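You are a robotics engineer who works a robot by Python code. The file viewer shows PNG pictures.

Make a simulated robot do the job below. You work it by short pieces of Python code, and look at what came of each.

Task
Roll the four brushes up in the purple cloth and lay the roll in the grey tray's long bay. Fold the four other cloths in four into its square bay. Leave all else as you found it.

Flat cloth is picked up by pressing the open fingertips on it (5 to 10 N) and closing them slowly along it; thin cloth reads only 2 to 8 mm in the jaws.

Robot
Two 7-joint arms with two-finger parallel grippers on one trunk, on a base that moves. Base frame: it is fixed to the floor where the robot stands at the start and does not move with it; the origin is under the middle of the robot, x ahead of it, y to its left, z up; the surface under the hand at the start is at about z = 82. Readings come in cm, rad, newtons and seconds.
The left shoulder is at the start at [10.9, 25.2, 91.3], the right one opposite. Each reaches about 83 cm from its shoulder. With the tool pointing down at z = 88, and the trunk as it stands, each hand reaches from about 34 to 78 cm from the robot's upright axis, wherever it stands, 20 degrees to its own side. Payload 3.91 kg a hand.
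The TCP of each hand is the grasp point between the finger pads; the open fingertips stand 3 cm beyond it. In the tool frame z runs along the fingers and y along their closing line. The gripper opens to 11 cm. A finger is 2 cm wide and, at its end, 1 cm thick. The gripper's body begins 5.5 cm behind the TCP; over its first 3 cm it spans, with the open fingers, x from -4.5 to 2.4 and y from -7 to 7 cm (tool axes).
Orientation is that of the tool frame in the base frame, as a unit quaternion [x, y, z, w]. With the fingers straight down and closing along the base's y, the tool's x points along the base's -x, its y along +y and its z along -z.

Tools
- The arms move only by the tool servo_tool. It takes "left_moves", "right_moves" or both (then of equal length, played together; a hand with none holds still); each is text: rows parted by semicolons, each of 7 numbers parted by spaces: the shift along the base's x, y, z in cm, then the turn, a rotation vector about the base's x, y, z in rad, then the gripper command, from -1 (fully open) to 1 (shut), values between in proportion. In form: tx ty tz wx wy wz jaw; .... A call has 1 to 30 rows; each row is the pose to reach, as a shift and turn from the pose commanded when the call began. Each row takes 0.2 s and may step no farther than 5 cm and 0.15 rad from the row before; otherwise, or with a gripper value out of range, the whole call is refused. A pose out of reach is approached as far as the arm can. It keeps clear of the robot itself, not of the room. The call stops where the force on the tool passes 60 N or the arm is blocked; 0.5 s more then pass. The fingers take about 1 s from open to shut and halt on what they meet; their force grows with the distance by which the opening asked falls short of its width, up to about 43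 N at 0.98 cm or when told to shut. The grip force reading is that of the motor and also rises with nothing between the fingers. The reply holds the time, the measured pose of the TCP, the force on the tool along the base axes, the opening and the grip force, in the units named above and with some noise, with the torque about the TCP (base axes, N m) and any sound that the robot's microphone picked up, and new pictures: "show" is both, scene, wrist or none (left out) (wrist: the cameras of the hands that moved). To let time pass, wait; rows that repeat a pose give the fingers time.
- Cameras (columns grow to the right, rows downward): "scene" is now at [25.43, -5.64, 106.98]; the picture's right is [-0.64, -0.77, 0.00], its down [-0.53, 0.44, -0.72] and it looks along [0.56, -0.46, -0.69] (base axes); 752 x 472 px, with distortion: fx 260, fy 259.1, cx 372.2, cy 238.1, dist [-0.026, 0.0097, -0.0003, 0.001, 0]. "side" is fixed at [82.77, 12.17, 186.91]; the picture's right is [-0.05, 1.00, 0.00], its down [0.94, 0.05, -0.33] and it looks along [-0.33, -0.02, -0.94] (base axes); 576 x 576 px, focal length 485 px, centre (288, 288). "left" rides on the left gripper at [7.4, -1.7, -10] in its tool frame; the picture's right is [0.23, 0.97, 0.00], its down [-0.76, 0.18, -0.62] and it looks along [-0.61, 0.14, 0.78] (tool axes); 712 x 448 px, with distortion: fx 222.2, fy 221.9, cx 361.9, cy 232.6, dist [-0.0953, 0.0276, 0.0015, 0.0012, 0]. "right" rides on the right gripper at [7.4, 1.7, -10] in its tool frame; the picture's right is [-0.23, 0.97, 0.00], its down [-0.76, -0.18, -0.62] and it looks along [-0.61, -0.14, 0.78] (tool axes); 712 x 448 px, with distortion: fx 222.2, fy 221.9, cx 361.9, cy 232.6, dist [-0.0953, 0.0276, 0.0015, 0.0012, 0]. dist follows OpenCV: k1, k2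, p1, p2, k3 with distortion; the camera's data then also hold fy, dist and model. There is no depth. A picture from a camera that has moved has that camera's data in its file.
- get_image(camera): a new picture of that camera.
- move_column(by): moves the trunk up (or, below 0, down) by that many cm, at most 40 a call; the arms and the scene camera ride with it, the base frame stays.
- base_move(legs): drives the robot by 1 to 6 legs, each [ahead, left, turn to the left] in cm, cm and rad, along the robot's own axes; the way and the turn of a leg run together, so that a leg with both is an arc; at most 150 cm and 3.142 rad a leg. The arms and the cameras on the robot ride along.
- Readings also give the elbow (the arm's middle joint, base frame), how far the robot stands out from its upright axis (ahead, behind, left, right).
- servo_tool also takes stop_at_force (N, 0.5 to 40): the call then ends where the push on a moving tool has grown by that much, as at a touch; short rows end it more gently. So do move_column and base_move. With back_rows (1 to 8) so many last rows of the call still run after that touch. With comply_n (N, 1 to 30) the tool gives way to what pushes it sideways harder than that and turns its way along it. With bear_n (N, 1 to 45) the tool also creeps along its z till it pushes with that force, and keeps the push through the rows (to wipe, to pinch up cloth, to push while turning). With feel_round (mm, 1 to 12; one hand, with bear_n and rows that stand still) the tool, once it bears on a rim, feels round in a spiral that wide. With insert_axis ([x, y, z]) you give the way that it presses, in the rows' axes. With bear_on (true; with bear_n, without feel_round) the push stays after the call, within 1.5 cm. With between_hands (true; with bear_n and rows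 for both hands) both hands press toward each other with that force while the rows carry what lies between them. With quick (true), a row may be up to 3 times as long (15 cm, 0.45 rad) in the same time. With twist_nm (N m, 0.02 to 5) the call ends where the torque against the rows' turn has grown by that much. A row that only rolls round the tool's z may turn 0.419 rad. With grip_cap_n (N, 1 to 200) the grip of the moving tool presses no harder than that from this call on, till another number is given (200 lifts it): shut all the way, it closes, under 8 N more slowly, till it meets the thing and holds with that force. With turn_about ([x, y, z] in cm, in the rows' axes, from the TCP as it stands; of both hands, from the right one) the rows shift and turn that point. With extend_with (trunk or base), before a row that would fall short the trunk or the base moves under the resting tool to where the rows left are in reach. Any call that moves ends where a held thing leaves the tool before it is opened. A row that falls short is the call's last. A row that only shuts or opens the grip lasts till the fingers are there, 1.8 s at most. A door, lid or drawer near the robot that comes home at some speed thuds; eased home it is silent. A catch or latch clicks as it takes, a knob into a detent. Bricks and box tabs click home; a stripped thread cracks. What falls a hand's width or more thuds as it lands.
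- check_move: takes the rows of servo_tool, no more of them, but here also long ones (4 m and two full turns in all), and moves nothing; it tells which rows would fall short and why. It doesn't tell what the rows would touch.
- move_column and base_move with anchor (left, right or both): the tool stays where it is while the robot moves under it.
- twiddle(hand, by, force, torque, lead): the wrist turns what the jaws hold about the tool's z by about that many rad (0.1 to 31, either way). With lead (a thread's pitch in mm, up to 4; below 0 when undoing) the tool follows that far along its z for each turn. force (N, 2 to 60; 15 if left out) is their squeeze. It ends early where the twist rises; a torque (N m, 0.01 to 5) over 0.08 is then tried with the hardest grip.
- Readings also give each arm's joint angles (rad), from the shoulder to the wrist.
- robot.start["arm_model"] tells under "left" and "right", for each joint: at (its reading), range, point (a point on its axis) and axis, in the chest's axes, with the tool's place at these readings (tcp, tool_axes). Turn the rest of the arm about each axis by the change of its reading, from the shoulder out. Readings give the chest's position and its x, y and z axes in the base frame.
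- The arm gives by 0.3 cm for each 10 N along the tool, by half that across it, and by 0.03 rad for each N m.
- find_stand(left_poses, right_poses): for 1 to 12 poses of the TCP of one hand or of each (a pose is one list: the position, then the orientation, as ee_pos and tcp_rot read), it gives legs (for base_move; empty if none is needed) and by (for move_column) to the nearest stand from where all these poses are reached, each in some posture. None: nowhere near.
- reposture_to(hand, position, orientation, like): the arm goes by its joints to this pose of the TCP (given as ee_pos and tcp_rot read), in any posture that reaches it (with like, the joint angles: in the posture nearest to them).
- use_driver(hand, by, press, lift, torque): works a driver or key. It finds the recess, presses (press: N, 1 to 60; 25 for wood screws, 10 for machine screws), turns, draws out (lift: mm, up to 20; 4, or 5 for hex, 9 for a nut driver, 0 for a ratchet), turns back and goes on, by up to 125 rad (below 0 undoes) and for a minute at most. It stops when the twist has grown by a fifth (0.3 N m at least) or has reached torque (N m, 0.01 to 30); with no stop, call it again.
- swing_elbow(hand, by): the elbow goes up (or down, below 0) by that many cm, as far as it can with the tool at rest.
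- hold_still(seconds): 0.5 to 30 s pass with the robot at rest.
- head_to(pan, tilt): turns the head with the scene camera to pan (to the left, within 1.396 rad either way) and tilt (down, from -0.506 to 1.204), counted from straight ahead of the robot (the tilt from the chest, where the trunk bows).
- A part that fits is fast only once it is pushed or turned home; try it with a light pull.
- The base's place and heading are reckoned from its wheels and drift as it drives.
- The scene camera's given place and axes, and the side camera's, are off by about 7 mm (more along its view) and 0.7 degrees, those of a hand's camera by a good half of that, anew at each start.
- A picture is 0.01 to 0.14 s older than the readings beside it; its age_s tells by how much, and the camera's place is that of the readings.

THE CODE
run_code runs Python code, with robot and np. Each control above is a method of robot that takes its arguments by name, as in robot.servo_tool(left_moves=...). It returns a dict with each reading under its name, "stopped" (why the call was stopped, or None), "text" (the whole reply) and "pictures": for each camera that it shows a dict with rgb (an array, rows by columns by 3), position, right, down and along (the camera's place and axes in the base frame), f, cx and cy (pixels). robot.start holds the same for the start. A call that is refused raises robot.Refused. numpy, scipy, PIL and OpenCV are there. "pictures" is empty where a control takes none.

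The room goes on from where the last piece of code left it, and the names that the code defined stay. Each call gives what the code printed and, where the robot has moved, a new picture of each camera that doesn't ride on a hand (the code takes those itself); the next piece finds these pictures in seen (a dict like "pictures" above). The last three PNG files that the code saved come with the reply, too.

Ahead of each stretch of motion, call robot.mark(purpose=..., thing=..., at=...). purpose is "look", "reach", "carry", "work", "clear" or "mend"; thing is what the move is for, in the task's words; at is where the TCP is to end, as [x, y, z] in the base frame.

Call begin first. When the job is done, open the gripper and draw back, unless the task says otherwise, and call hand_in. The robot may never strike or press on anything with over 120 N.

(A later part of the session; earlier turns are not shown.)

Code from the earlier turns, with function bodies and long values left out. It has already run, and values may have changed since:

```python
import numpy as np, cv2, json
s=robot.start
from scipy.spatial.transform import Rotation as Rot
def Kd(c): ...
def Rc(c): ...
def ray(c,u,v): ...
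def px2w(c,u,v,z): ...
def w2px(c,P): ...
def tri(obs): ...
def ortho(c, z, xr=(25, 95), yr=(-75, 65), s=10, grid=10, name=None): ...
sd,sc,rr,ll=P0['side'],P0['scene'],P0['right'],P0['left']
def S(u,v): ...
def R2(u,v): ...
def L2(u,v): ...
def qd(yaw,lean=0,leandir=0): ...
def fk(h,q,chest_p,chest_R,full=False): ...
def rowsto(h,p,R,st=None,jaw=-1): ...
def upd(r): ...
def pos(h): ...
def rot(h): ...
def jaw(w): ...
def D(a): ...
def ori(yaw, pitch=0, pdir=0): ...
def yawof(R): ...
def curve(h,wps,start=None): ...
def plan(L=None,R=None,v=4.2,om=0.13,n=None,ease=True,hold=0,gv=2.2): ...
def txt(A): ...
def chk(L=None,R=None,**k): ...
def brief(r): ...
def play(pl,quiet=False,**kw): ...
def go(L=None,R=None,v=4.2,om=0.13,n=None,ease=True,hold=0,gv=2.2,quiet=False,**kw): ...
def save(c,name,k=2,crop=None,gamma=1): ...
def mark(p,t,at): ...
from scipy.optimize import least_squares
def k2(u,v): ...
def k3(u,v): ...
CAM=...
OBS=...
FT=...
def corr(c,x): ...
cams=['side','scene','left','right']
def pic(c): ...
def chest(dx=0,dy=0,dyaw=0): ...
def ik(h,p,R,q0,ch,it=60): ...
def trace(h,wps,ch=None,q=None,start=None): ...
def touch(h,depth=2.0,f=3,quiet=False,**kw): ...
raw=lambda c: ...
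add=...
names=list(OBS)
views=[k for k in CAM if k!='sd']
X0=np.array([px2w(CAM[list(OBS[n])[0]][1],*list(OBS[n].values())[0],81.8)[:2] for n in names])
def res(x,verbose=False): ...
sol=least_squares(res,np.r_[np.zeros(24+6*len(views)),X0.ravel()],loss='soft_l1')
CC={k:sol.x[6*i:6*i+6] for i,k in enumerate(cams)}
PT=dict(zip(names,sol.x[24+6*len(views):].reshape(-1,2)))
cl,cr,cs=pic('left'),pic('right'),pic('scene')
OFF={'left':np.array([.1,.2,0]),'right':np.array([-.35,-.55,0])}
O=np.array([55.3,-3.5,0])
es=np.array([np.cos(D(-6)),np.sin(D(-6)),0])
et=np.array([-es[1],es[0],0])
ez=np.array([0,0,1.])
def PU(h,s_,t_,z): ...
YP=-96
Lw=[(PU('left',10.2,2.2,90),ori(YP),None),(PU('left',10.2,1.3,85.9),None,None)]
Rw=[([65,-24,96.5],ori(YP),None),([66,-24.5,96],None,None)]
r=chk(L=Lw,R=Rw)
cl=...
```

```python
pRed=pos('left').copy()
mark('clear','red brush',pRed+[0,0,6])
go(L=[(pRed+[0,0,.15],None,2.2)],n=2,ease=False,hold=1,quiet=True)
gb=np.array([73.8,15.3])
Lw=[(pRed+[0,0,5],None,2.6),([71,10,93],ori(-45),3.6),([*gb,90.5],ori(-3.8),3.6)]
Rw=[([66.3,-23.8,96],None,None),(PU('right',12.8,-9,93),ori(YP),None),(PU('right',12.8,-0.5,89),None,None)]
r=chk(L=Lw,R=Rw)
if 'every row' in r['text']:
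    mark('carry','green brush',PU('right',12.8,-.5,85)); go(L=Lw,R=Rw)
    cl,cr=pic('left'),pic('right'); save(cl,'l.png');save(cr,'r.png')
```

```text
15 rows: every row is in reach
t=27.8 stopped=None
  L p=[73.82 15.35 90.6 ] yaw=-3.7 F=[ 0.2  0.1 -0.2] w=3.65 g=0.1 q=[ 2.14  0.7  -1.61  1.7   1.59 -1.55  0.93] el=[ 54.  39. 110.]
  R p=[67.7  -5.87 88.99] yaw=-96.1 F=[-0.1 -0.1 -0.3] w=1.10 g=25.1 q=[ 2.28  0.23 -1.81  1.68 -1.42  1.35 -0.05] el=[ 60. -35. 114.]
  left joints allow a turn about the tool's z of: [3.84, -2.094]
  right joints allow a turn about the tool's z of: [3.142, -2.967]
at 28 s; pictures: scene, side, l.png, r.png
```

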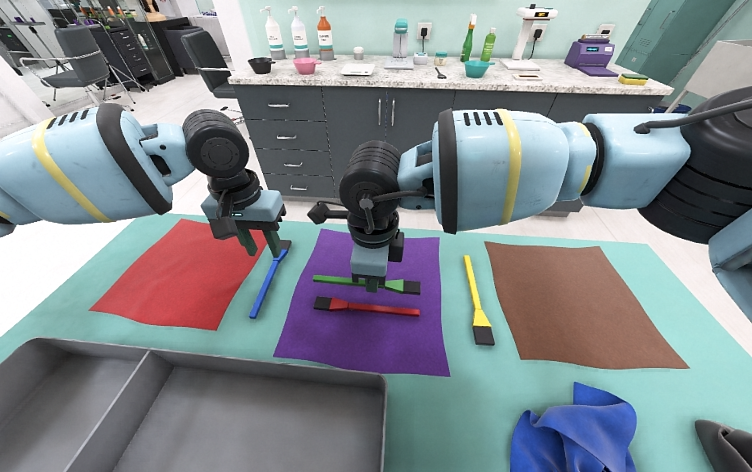

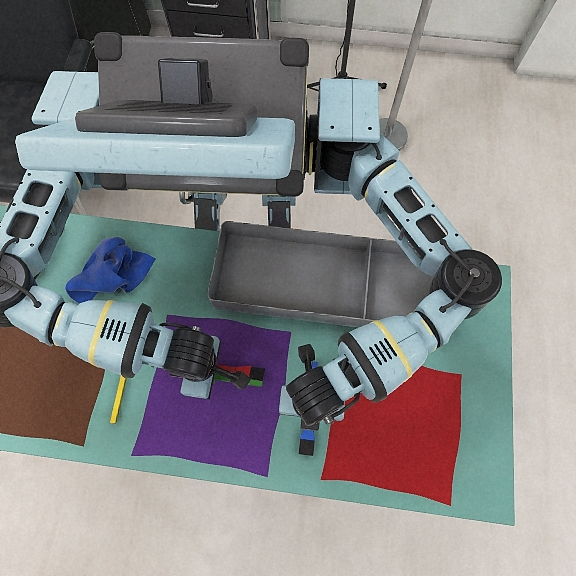

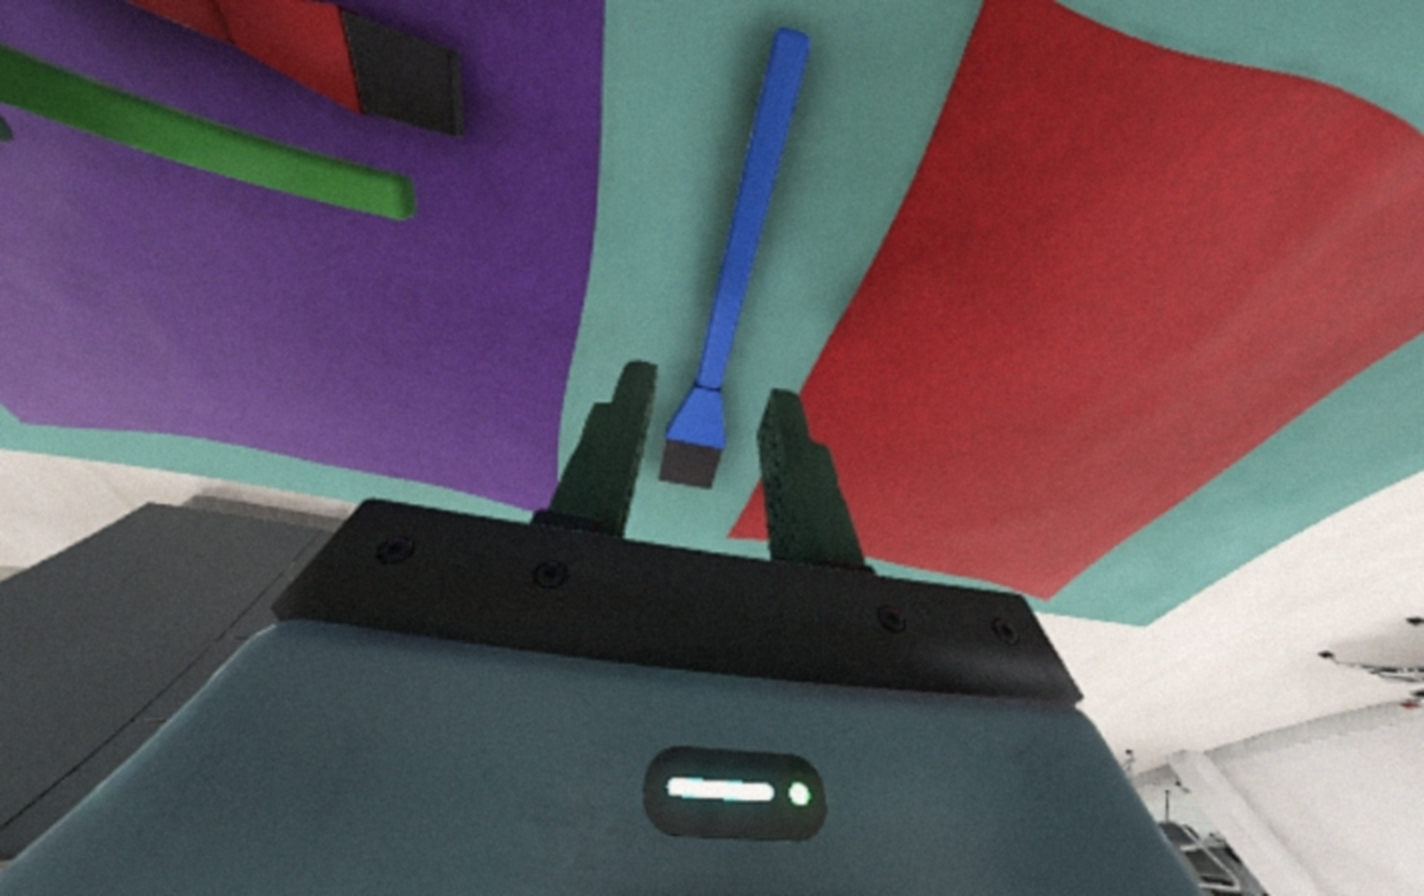

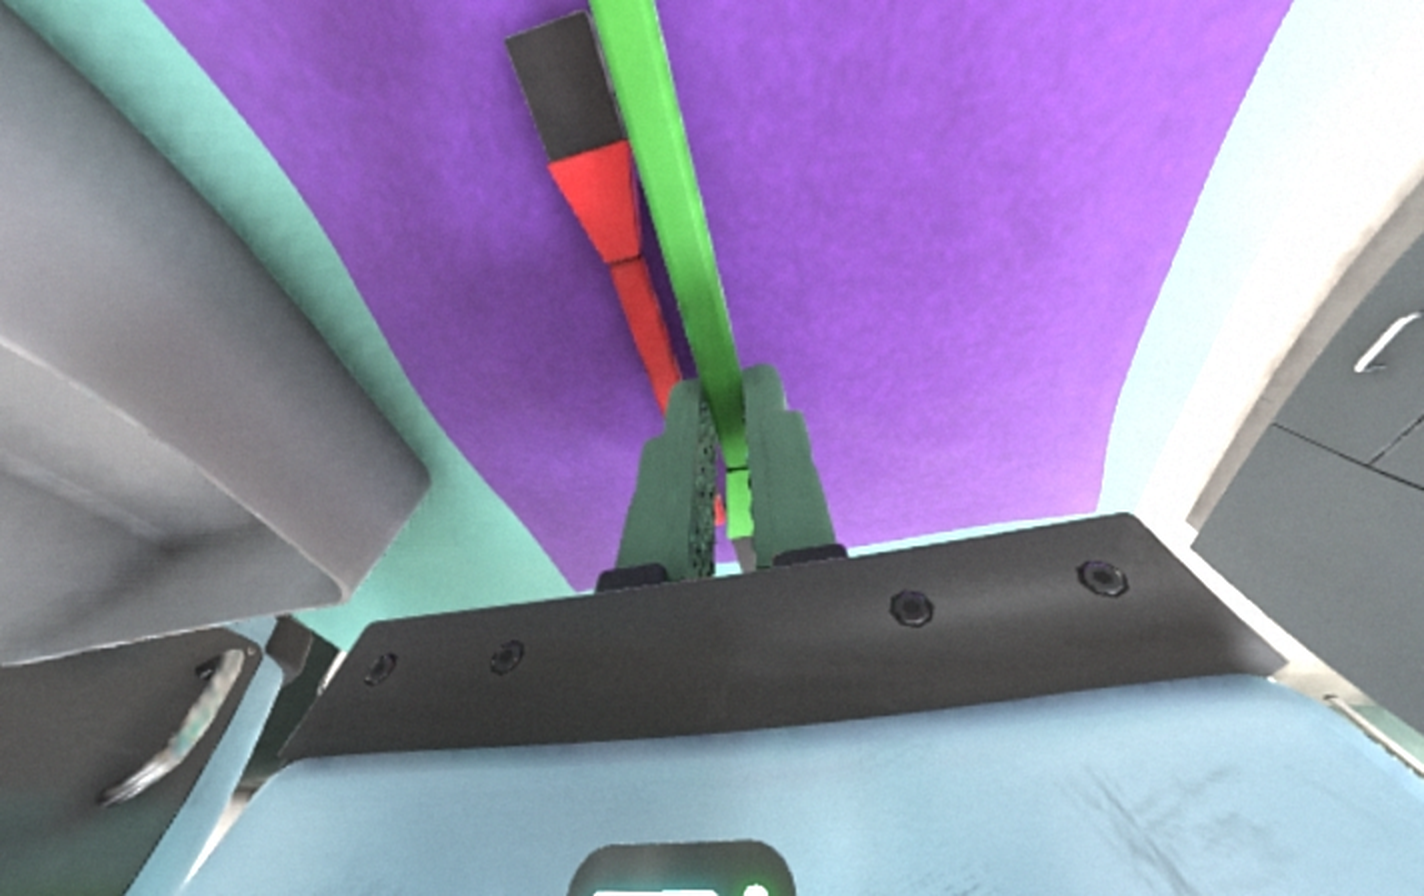

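```python
def tool(h,c,uv,z): return rot(h).inv().apply(px2w(c,*k2(*uv),z)-pos(h))
print('red in right tool',[tool('right',cr,p,83.05) for p in((546,24),(590,151),(624,261),(662,385))])
print('green in right tool',[tool('right',cr,p,pos('right')[2]-3+1.1) for p in((620,3),(690,250),(738,468))])
A,N,B=[px2w(cl,*k2(*p),82.8) for p in((793,32),(709,386),(685,485))];d=(B-A)/np.linalg.norm(B-A)
print(np.linalg.norm(B-A),(N-A)@d,A+10.3*d,np.degrees(np.arctan2(d[1],d[0])))
```

```text
red in right tool [array([ 9.93, -2.47,  5.94]), array([ 7.08, -2.45,  5.94]), array([ 3.94, -2.55,  5.94]), array([-0.68, -2.74,  5.94])]
green in right tool [array([ 8.99, -0.01,  1.9 ]), array([4.54, 0.07, 1.9 ]), array([-2.1 , -0.21,  1.9 ])]
18.512406389643832 12.434428254813021 [73.77 15.59 82.8 ] -3.8735220732583864
at 28 s; pictures: none, as the robot has not moved
```

```python
gb=np.array([73.8,15.55]); pG=pos('right')+0.05*es-0.15*et
mark('carry','green brush',[*pG[:2],85])
go(L=[([*gb,85.2],ori(-3.9),None)],R=[([*pG[:2],85.7],ori(YP),None)],v=2.5,quiet=True)
touch('right',1.5); pG=pos('right').copy()
mark('reach','blue brush',[*gb,84.8])
go(L=[([*gb,84.8],None,0)],R=[(pG+[0,0,.15],None,1.7)],n=3,ease=False,hold=3)
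cl,cr=pic('left'),pic('right'); save(cl,'l.png',1.5);save(cr,'r.png',1.5)
```

```text
t=30.3 stopped=stopped in row 5 (right hand): the force on the tool changed by as much as was asked; the commanded pose now lies on the row's line, as far along as the tool got
  L p=[73.76 15.57 85.14] yaw=-3.9 F=[ 0.3 -0.1  0.1] w=3.65 g=0.0 q=[ 2.04  0.71 -1.64  1.69  1.51 -1.47  0.92] el=[ 54.  39. 107.]
  R p=[67.63 -6.04 84.92] yaw=-96.0 F=[0.2 0.  0.3] w=1.10 g=25.9 q=[ 2.23  0.22 -1.87  1.67 -1.47  1.29 -0.05] el=[ 60. -35. 112.]
  right joints allow a turn about the tool's z of: [3.491, -2.967]
  stopped in row 5 (right hand): the force on the tool changed by as much as was asked; the commanded pose now lies on the row's line, as far along as the tool got
t=32.0 stopped=None
  L p=[73.8  15.55 84.75] yaw=-3.9 F=[0.4 0.1 0.3] w=1.10 g=21.6 q=[ 2.04  0.71 -1.64  1.69  1.51 -1.46  0.92] el=[ 54.  39. 107.]
  R p=[67.65 -6.03 85.03] yaw=-96.0 F=[-0.1 -0.2 -0.3] w=1.67 g=0.1 q=[ 2.23  0.22 -1.87  1.67 -1.47  1.29 -0.05] el=[ 60. -35. 112.]
  left_mean force: [0.23, 0.1, 0.23]
  right_mean force: [-0.02, -0.09, -0.12]
  left joints allow a turn about the tool's z of: [3.84, -2.094]
  right joints allow a turn about the tool's z of: [3.491, -2.967]
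at 32 s; pictures: scene, side, l.png, r.png
```

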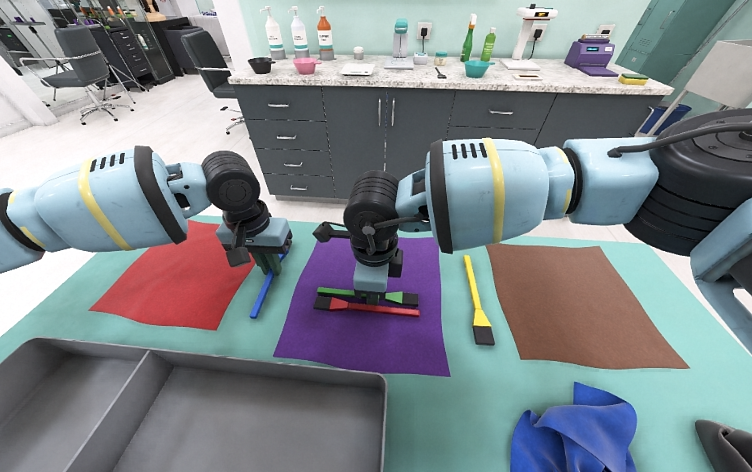

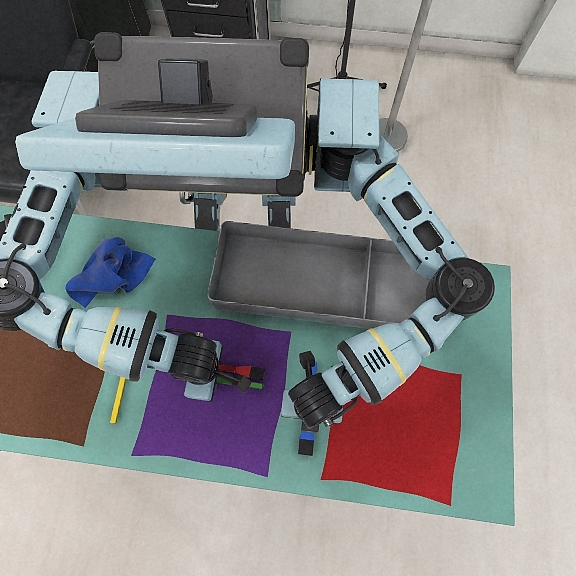

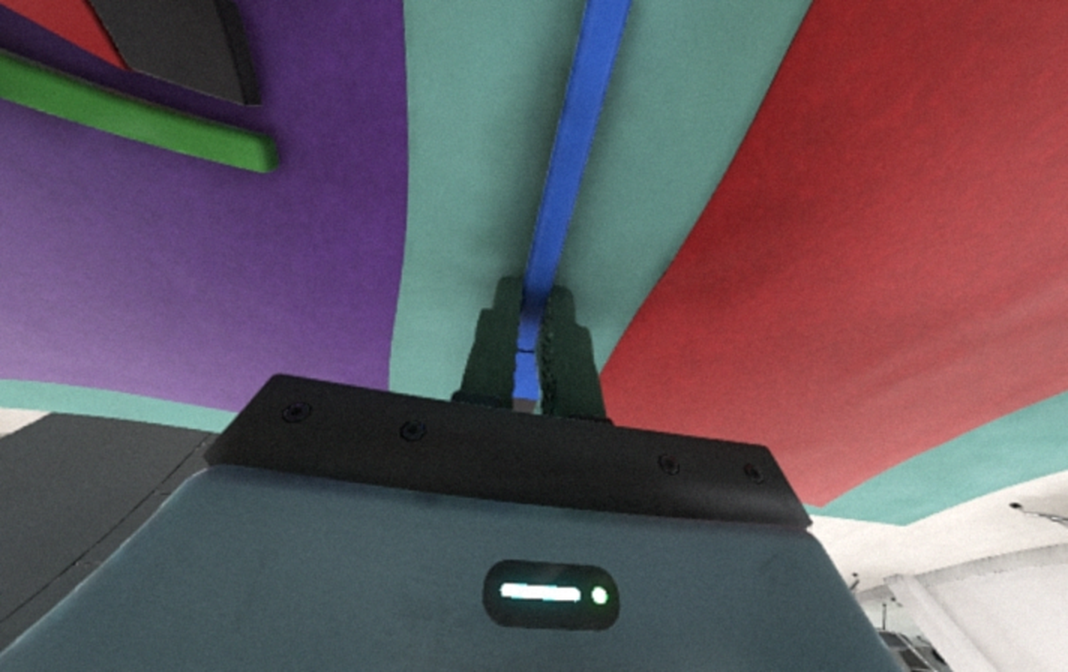

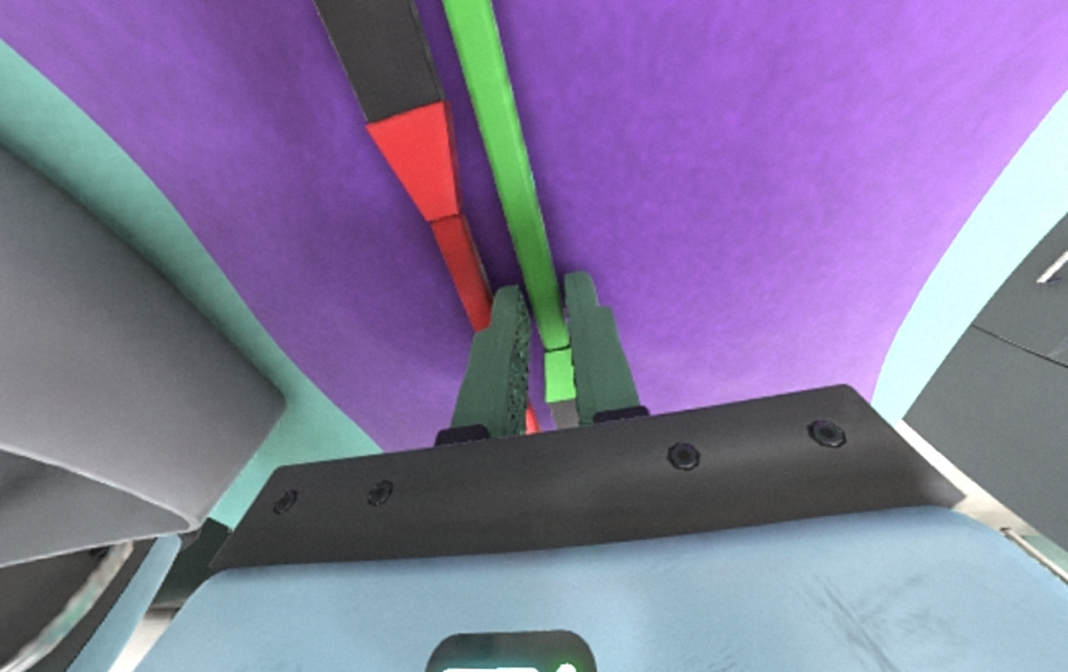

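```python
gy=np.array([66.9,-25.1]); pB=pRed-2.0*et
Rw=[(pos('right')+[0,0,4],None,None),([67,-19,92],ori(-45),3.6),([*gy,90.5],ori(-4.6),3.6)]
Lw=[(pos('left')+[0,0,3],None,None),([69,6,91],ori(-55),None),([*pB[:2],88.5],ori(YP),None)]
r=chk(L=Lw,R=Rw)
if 'every row' in r['text']:
    mark('carry','blue brush',pB+[0,0,1.2]); go(L=Lw,R=Rw)
    cl,cr=pic('left'),pic('right'); save(cl,'l.png');save(cr,'r.png')
```

```text
15 rows: every row is in reach
t=35.4 stopped=None
  L p=[65.34 -5.12 88.48] yaw=-95.9 F=[ 0.  -0.1 -0.2] w=1.10 g=25.4 q=[ 2.09  0.24 -1.59  1.74  1.55 -1.55 -0.18] el=[ 60.  25. 108.]
  R p=[ 66.89 -25.09  90.57] yaw=-4.5 F=[-0.1  0.  -0.1] w=3.57 g=0.0 q=[ 2.3   0.8  -1.79  1.99 -1.48  1.44 -1.89] el=[ 52. -52. 113.]
  left joints allow a turn about the tool's z of: [2.793, -3.142]
  right joints allow a turn about the tool's z of: [4.887, -1.047]
at 35 s; pictures: scene, side, l.png, r.png
```

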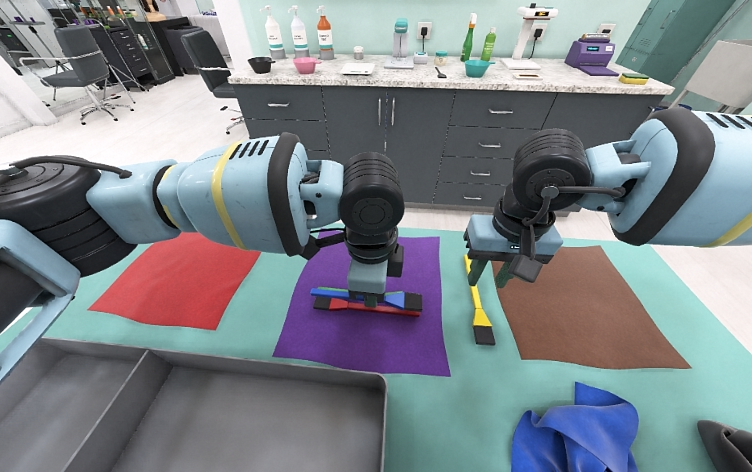

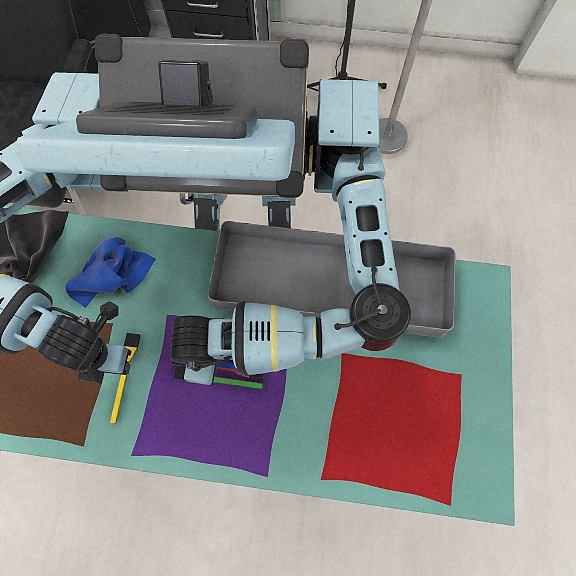

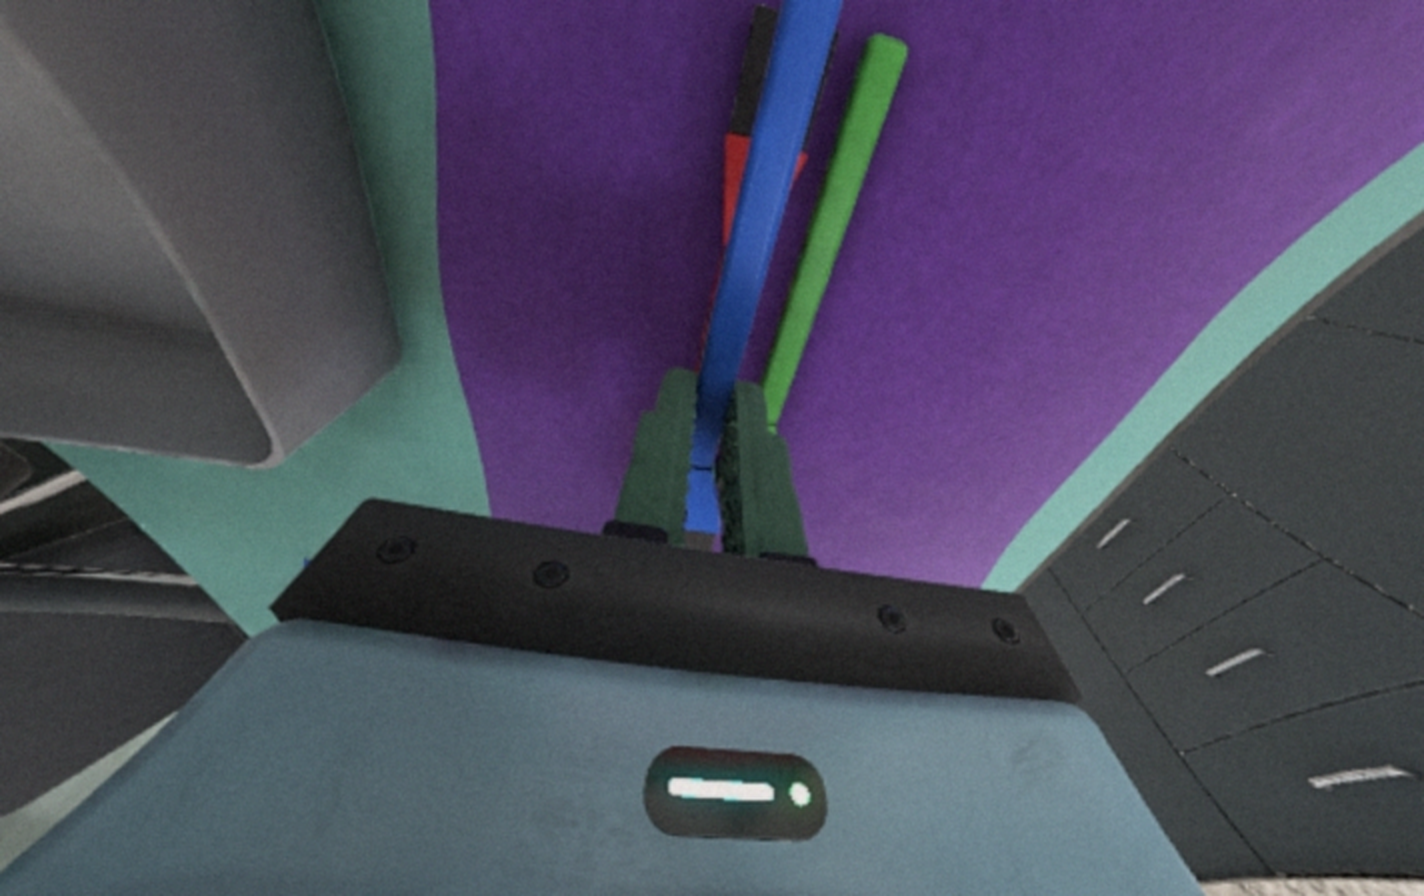

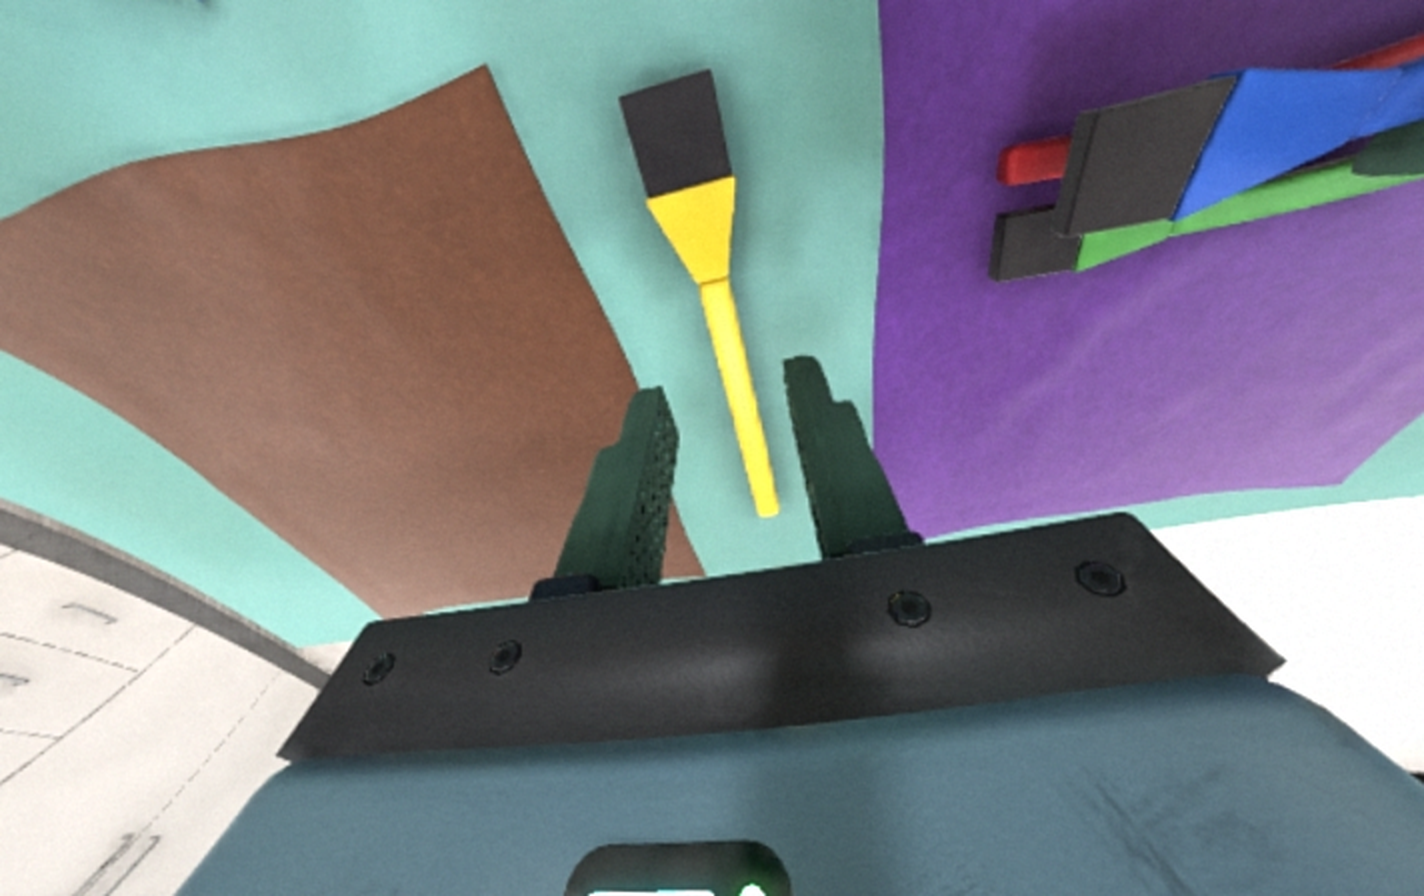

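```python
print('red in left tool',[tool('left',cl,p,83.0) for p in((766,145),)],'green',[tool('left',cl,p,83.0) for p in((889,40),(775,400))])
A,N,B=[px2w(cr,*k2(*p),82.9) for p in((769,515),(713,281),(665,84))];d=(B-A)/np.linalg.norm(B-A)
gy=(N-2.2*d)[:2]; yy=np.degrees(np.arctan2(-d[1],-d[0])); print(np.linalg.norm(B-A),gy,yy)
mark('carry','blue brush',pB+[0,0,1.2])
go(L=[([*pB[:2],86.7],ori(YP),None)],R=[([*gy,85.4],ori(yy),None)],v=2.5,quiet=True)
touch('left',1.5,f=2.5); pBl=pos('left').copy()
mark('reach','yellow brush',[*gy,84.9])
go(L=[(pBl+[0,0,.05],None,1.9)],R=[([*gy,84.9],None,0)],n=3,ease=False,hold=3)
cl,cr=pic('left'),pic('right'); save(cl,'l.png',1.5);save(cr,'r.png',1.5)
```

```text
red in left tool [array([7.33, 0.01, 5.49])] green [array([10.4 ,  2.53,  5.48]), array([-0.89,  2.7 ,  5.47])]
18.497518787125646 [ 66.83 -25.02] -4.606502844120042
t=38.2 stopped=stopped in row 5 (left hand): the force on the tool changed by as much as was asked; the commanded pose now lies on the row's line, as far along as the tool got
  L p=[65.51 -5.12 85.81] yaw=-95.8 F=[ 0.6 -0.2  0.6] w=1.10 g=26.3 q=[ 2.06  0.24 -1.64  1.74  1.51 -1.5  -0.17] el=[ 60.  25. 107.]
  R p=[ 66.86 -25.04  85.34] yaw=-4.7 F=[0.1 0.  0.1] w=3.57 g=0.1 q=[ 2.21  0.78 -1.85  1.98 -1.58  1.35 -1.87] el=[ 53. -52. 111.]
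  left joints allow a turn about the tool's z of: [2.793, -3.142]
  stopped in row 5 (left hand): the force on the tool changed by as much as was asked; the commanded pose now lies on the row's line, as far along as the tool got
t=39.5 stopped=None
  L p=[65.51 -5.08 85.81] yaw=-96.1 F=[0.5 0.1 0.1] w=1.79 g=0.0 q=[ 2.05  0.24 -1.64  1.74  1.51 -1.5  -0.18] el=[ 60.  25. 107.]
  R p=[ 66.86 -25.03  84.89] yaw=-4.7 F=[0.1 0.  0.2] w=1.10 g=21.8 q=[ 2.21  0.78 -1.86  1.98 -1.59  1.35 -1.87] el=[ 53. -52. 111.]
  left_mean force: [0.28, 0.01, -0.12]
  right_mean force: [-0.02, 0.0, 0.04]
  left joints allow a turn about the tool's z of: [2.793, -3.142]
  right joints allow a turn about the tool's z of: [4.887, -1.047]
at 40 s; pictures: scene, side, l.png, r.png
```

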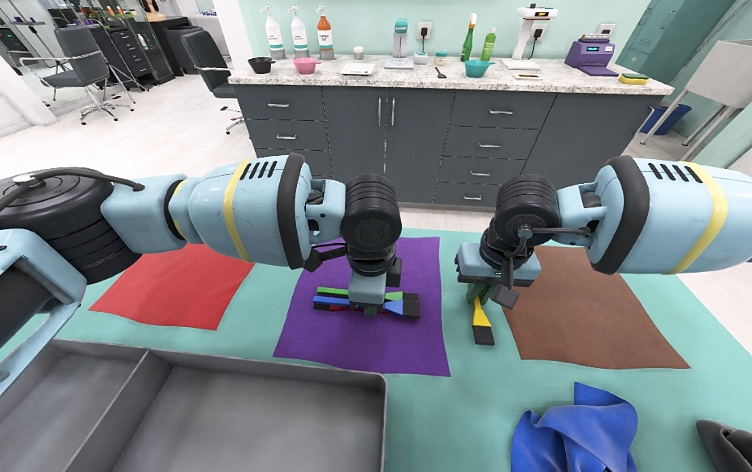

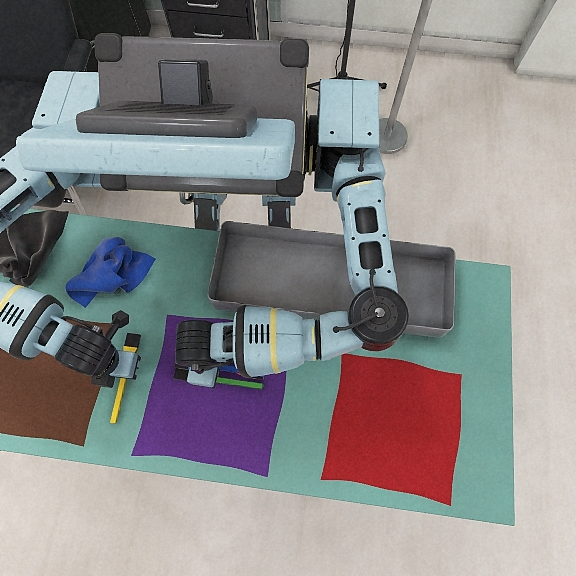

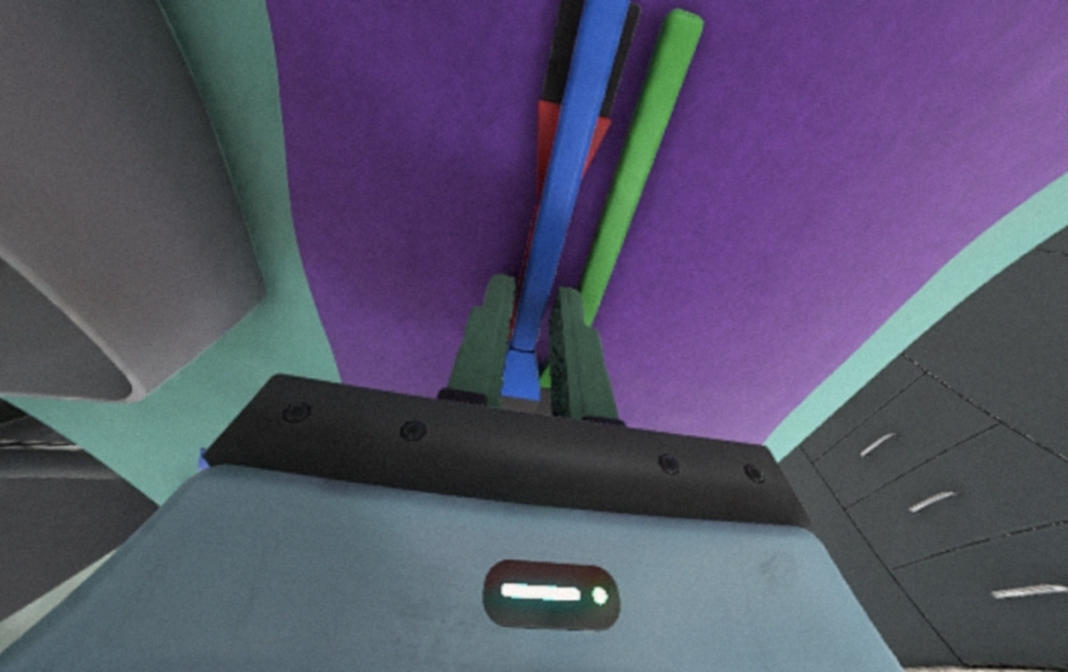

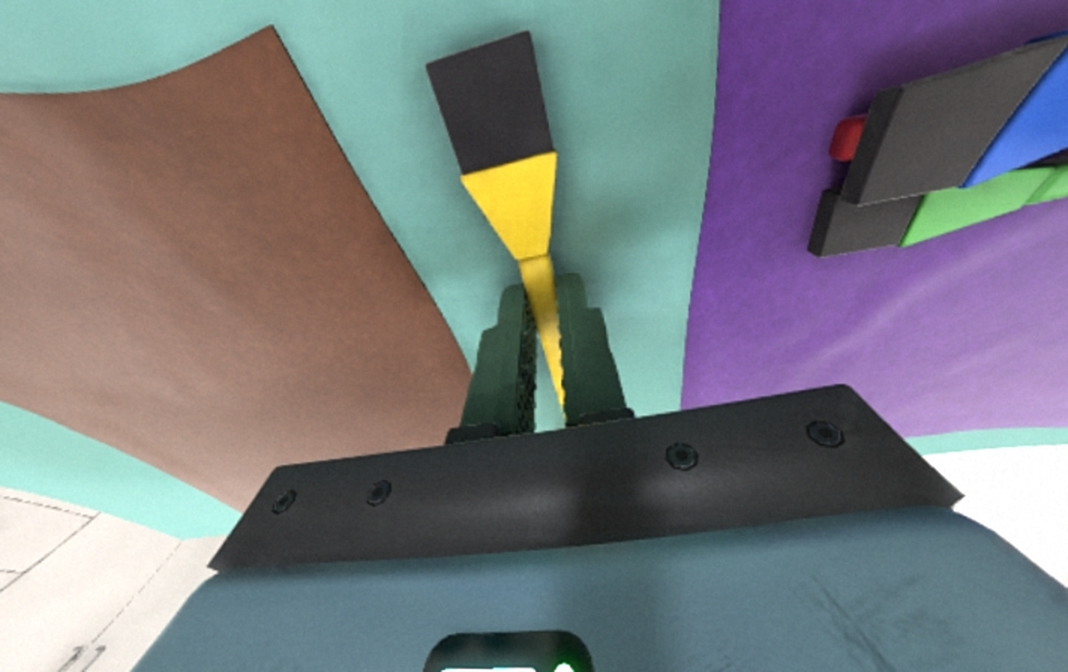

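```python
pY=pG+2.0*et+0.05*es
Lw=[(pos('left')+[0,0,4],None,None),([62,10,94],ori(YP),3.4),([59.5,15,94.5],None,3.4)]
Rw=[(pos('right')+[0,0,3],None,None),([68,-14,91],ori(-55),None),([*pY[:2],88.5],ori(YP),None)]
r=chk(L=Lw,R=Rw)
if 'every row' in r['text']:
    mark('carry','yellow brush',pY+[0,0,1]); go(L=Lw,R=Rw)
    cl,cr=pic('left'),pic('right'); save(cl,'l.png');save(cr,'r.png')
```

```text
15 rows: every row is in reach
t=43.0 stopped=None
  L p=[59.43 15.04 94.55] yaw=-96.1 F=[0.3 0.1 0. ] w=3.31 g=0.0 q=[ 2.18  0.91 -1.5   2.26  1.69 -1.64 -0.32] el=[ 50.  44. 111.]
  R p=[67.83 -4.05 88.53] yaw=-95.8 F=[-0.1 -0.1 -0.3] w=1.10 g=21.5 q=[ 2.27  0.18 -1.81  1.62 -1.42  1.35 -0.06] el=[ 60. -33. 114.]
  left joints allow a turn about the tool's z of: [2.618, -3.316]
  right joints allow a turn about the tool's z of: [3.142, -2.967]
at 43 s; pictures: scene, side, l.png, r.png
```

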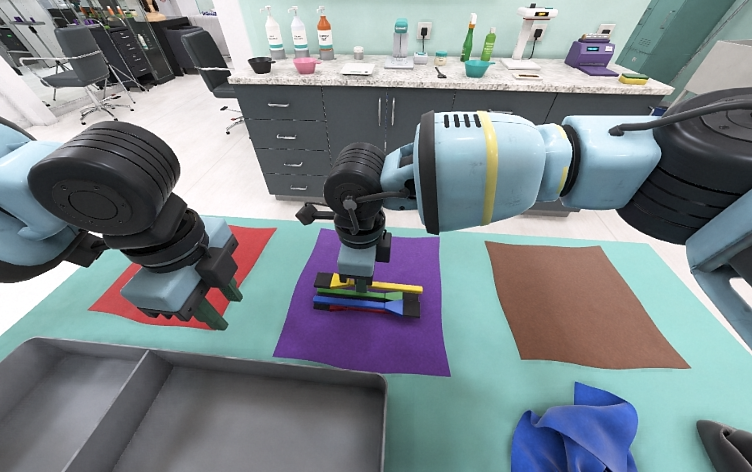

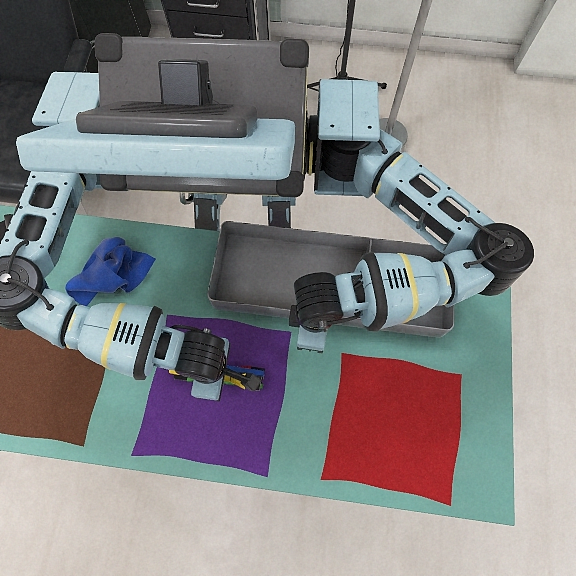

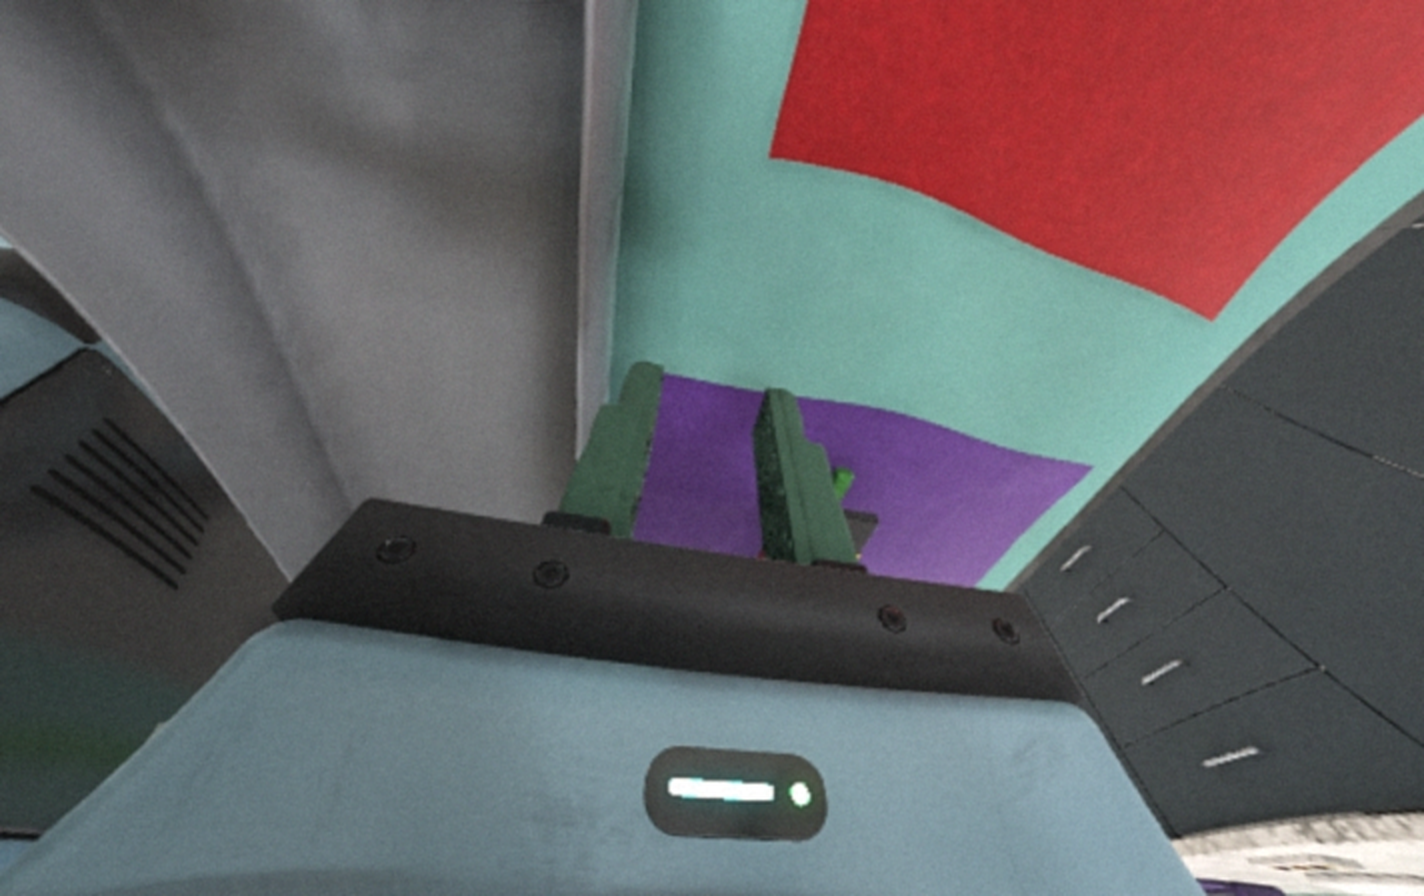

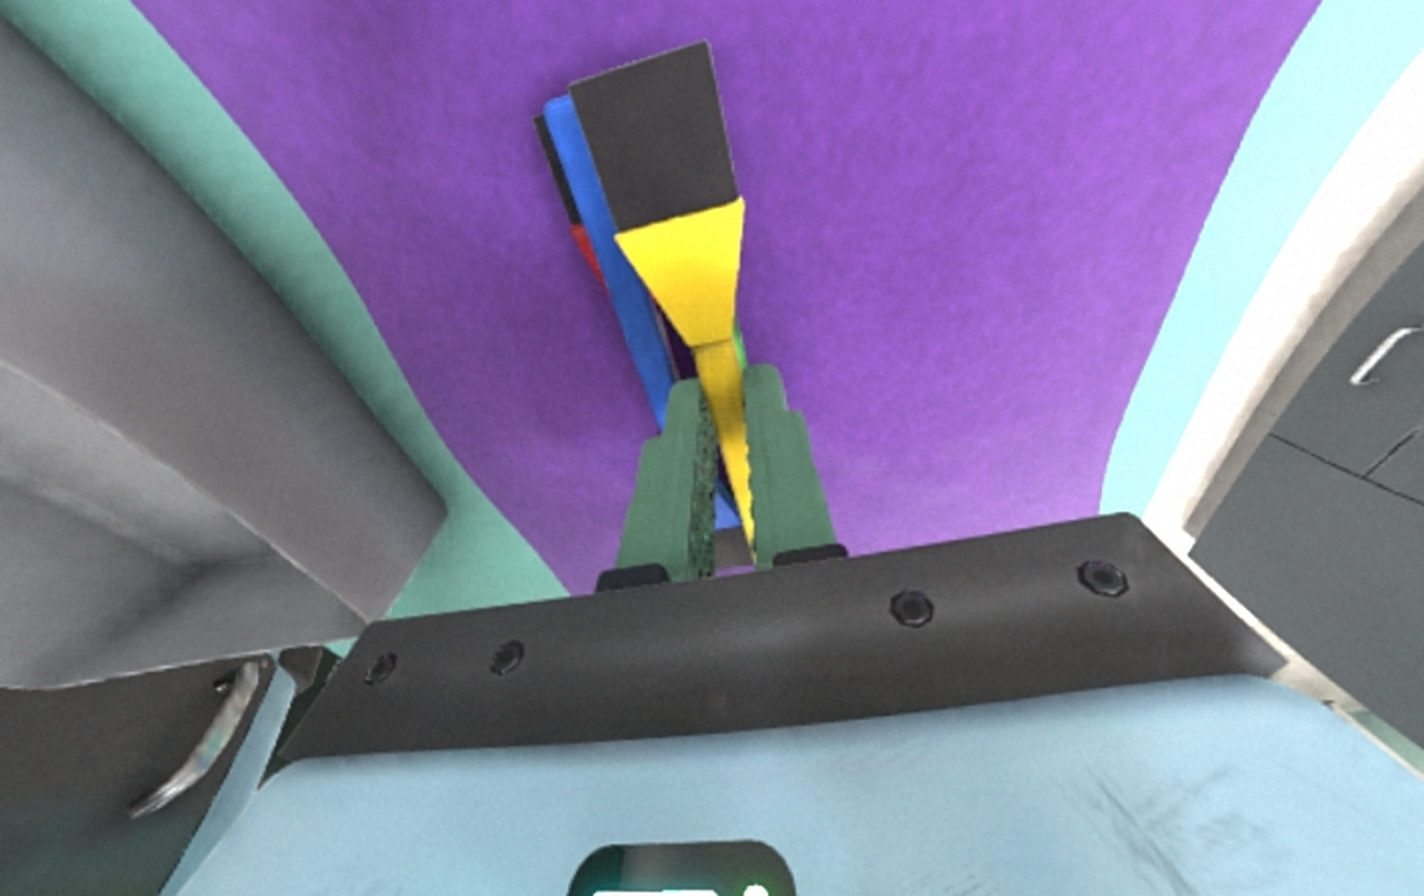

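```python
def ST_(p,h=None):
    d=np.array(p)-O-(OFF[h] if h else 0); return np.array([d@es,d@et,p[2]])
print('rim',[ST_(px2w(cl,*k2(*p),88.9),'left') for p in((590,20),(585,250),(581,420))])
print('wall foot',[ST_(px2w(cl,*k2(*p),81.7),'left') for p in((637,20),(622,250),(611,390))])
print('corner',ST_(px2w(cl,*k2(663,374),81.8),'left'))
cs=pic('scene')
print('rim tri',tri([(cs,*k2(298,701)),(corr(sd,CC['side']),*k3(1092,960))]))
mark('carry','yellow brush',pY+[0,0,1])
go(R=[([*pY[:2],86.7],ori(YP),None)],v=2.5,quiet=True)
touch('right',1.5,f=2.5); pYl=pos('right').copy()
mark('clear','yellow brush',pYl+[0,0,4])
go(R=[(pYl+[0,0,.05],None,1.7)],n=2,ease=False,hold=1)
cr=pic('right'); save(cr,'r.png',1.5)
```

```text
rim [array([-3.14, 27.73, 88.9 ]), array([-2.95, 21.87, 88.9 ]), array([-2.84, 15.01, 88.9 ])]
wall foot [array([-3.18, 28.85, 81.7 ]), array([-2.89, 20.27, 81.7 ]), array([-2.82, 12.39, 81.7 ])]
corner [ 0.02 14.1  81.8 ]
rim tri (array([55.09, 25.63, 88.52]), [0.05, 0.05])
t=45.0 stopped=stopped in row 4 (right hand): the force on the tool changed by as much as was asked; the commanded pose now lies on the row's line, as far along as the tool got
  L p=[59.43 15.02 94.53] yaw=-96.1 F=[0.5 0.1 0. ] w=3.31 g=0.0 q=[ 2.18  0.91 -1.5   2.25  1.69 -1.64 -0.32] el=[ 50.  44. 111.]
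  R p=[67.91 -4.07 85.98] yaw=-96.2 F=[ 0.   0.  -0.3] w=1.10 g=21.4 q=[ 2.23  0.17 -1.84  1.62 -1.46  1.32 -0.05] el=[ 60. -33. 112.]
  right joints allow a turn about the tool's z of: [3.316, -2.967]
  stopped in row 4 (right hand): the force on the tool changed by as much as was asked; the commanded pose now lies on the row's line, as far along as the tool got
t=45.9 stopped=None
  L p=[59.43 15.03 94.53] yaw=-96.1 F=[0.5 0.  0. ] w=3.31 g=0.0 q=[ 2.18  0.91 -1.5   2.25  1.69 -1.64 -0.32] el=[ 50.  44. 111.]
  R p=[67.96 -4.05 86.06] yaw=-96.3 F=[ 0.  -0.1 -0.2] w=1.71 g=0.1 q=[ 2.23  0.17 -1.84  1.61 -1.45  1.33 -0.05] el=[ 60. -33. 112.]
  right joints allow a turn about the tool's z of: [3.316, -2.967]
at 46 s; pictures: scene, side, r.png
```

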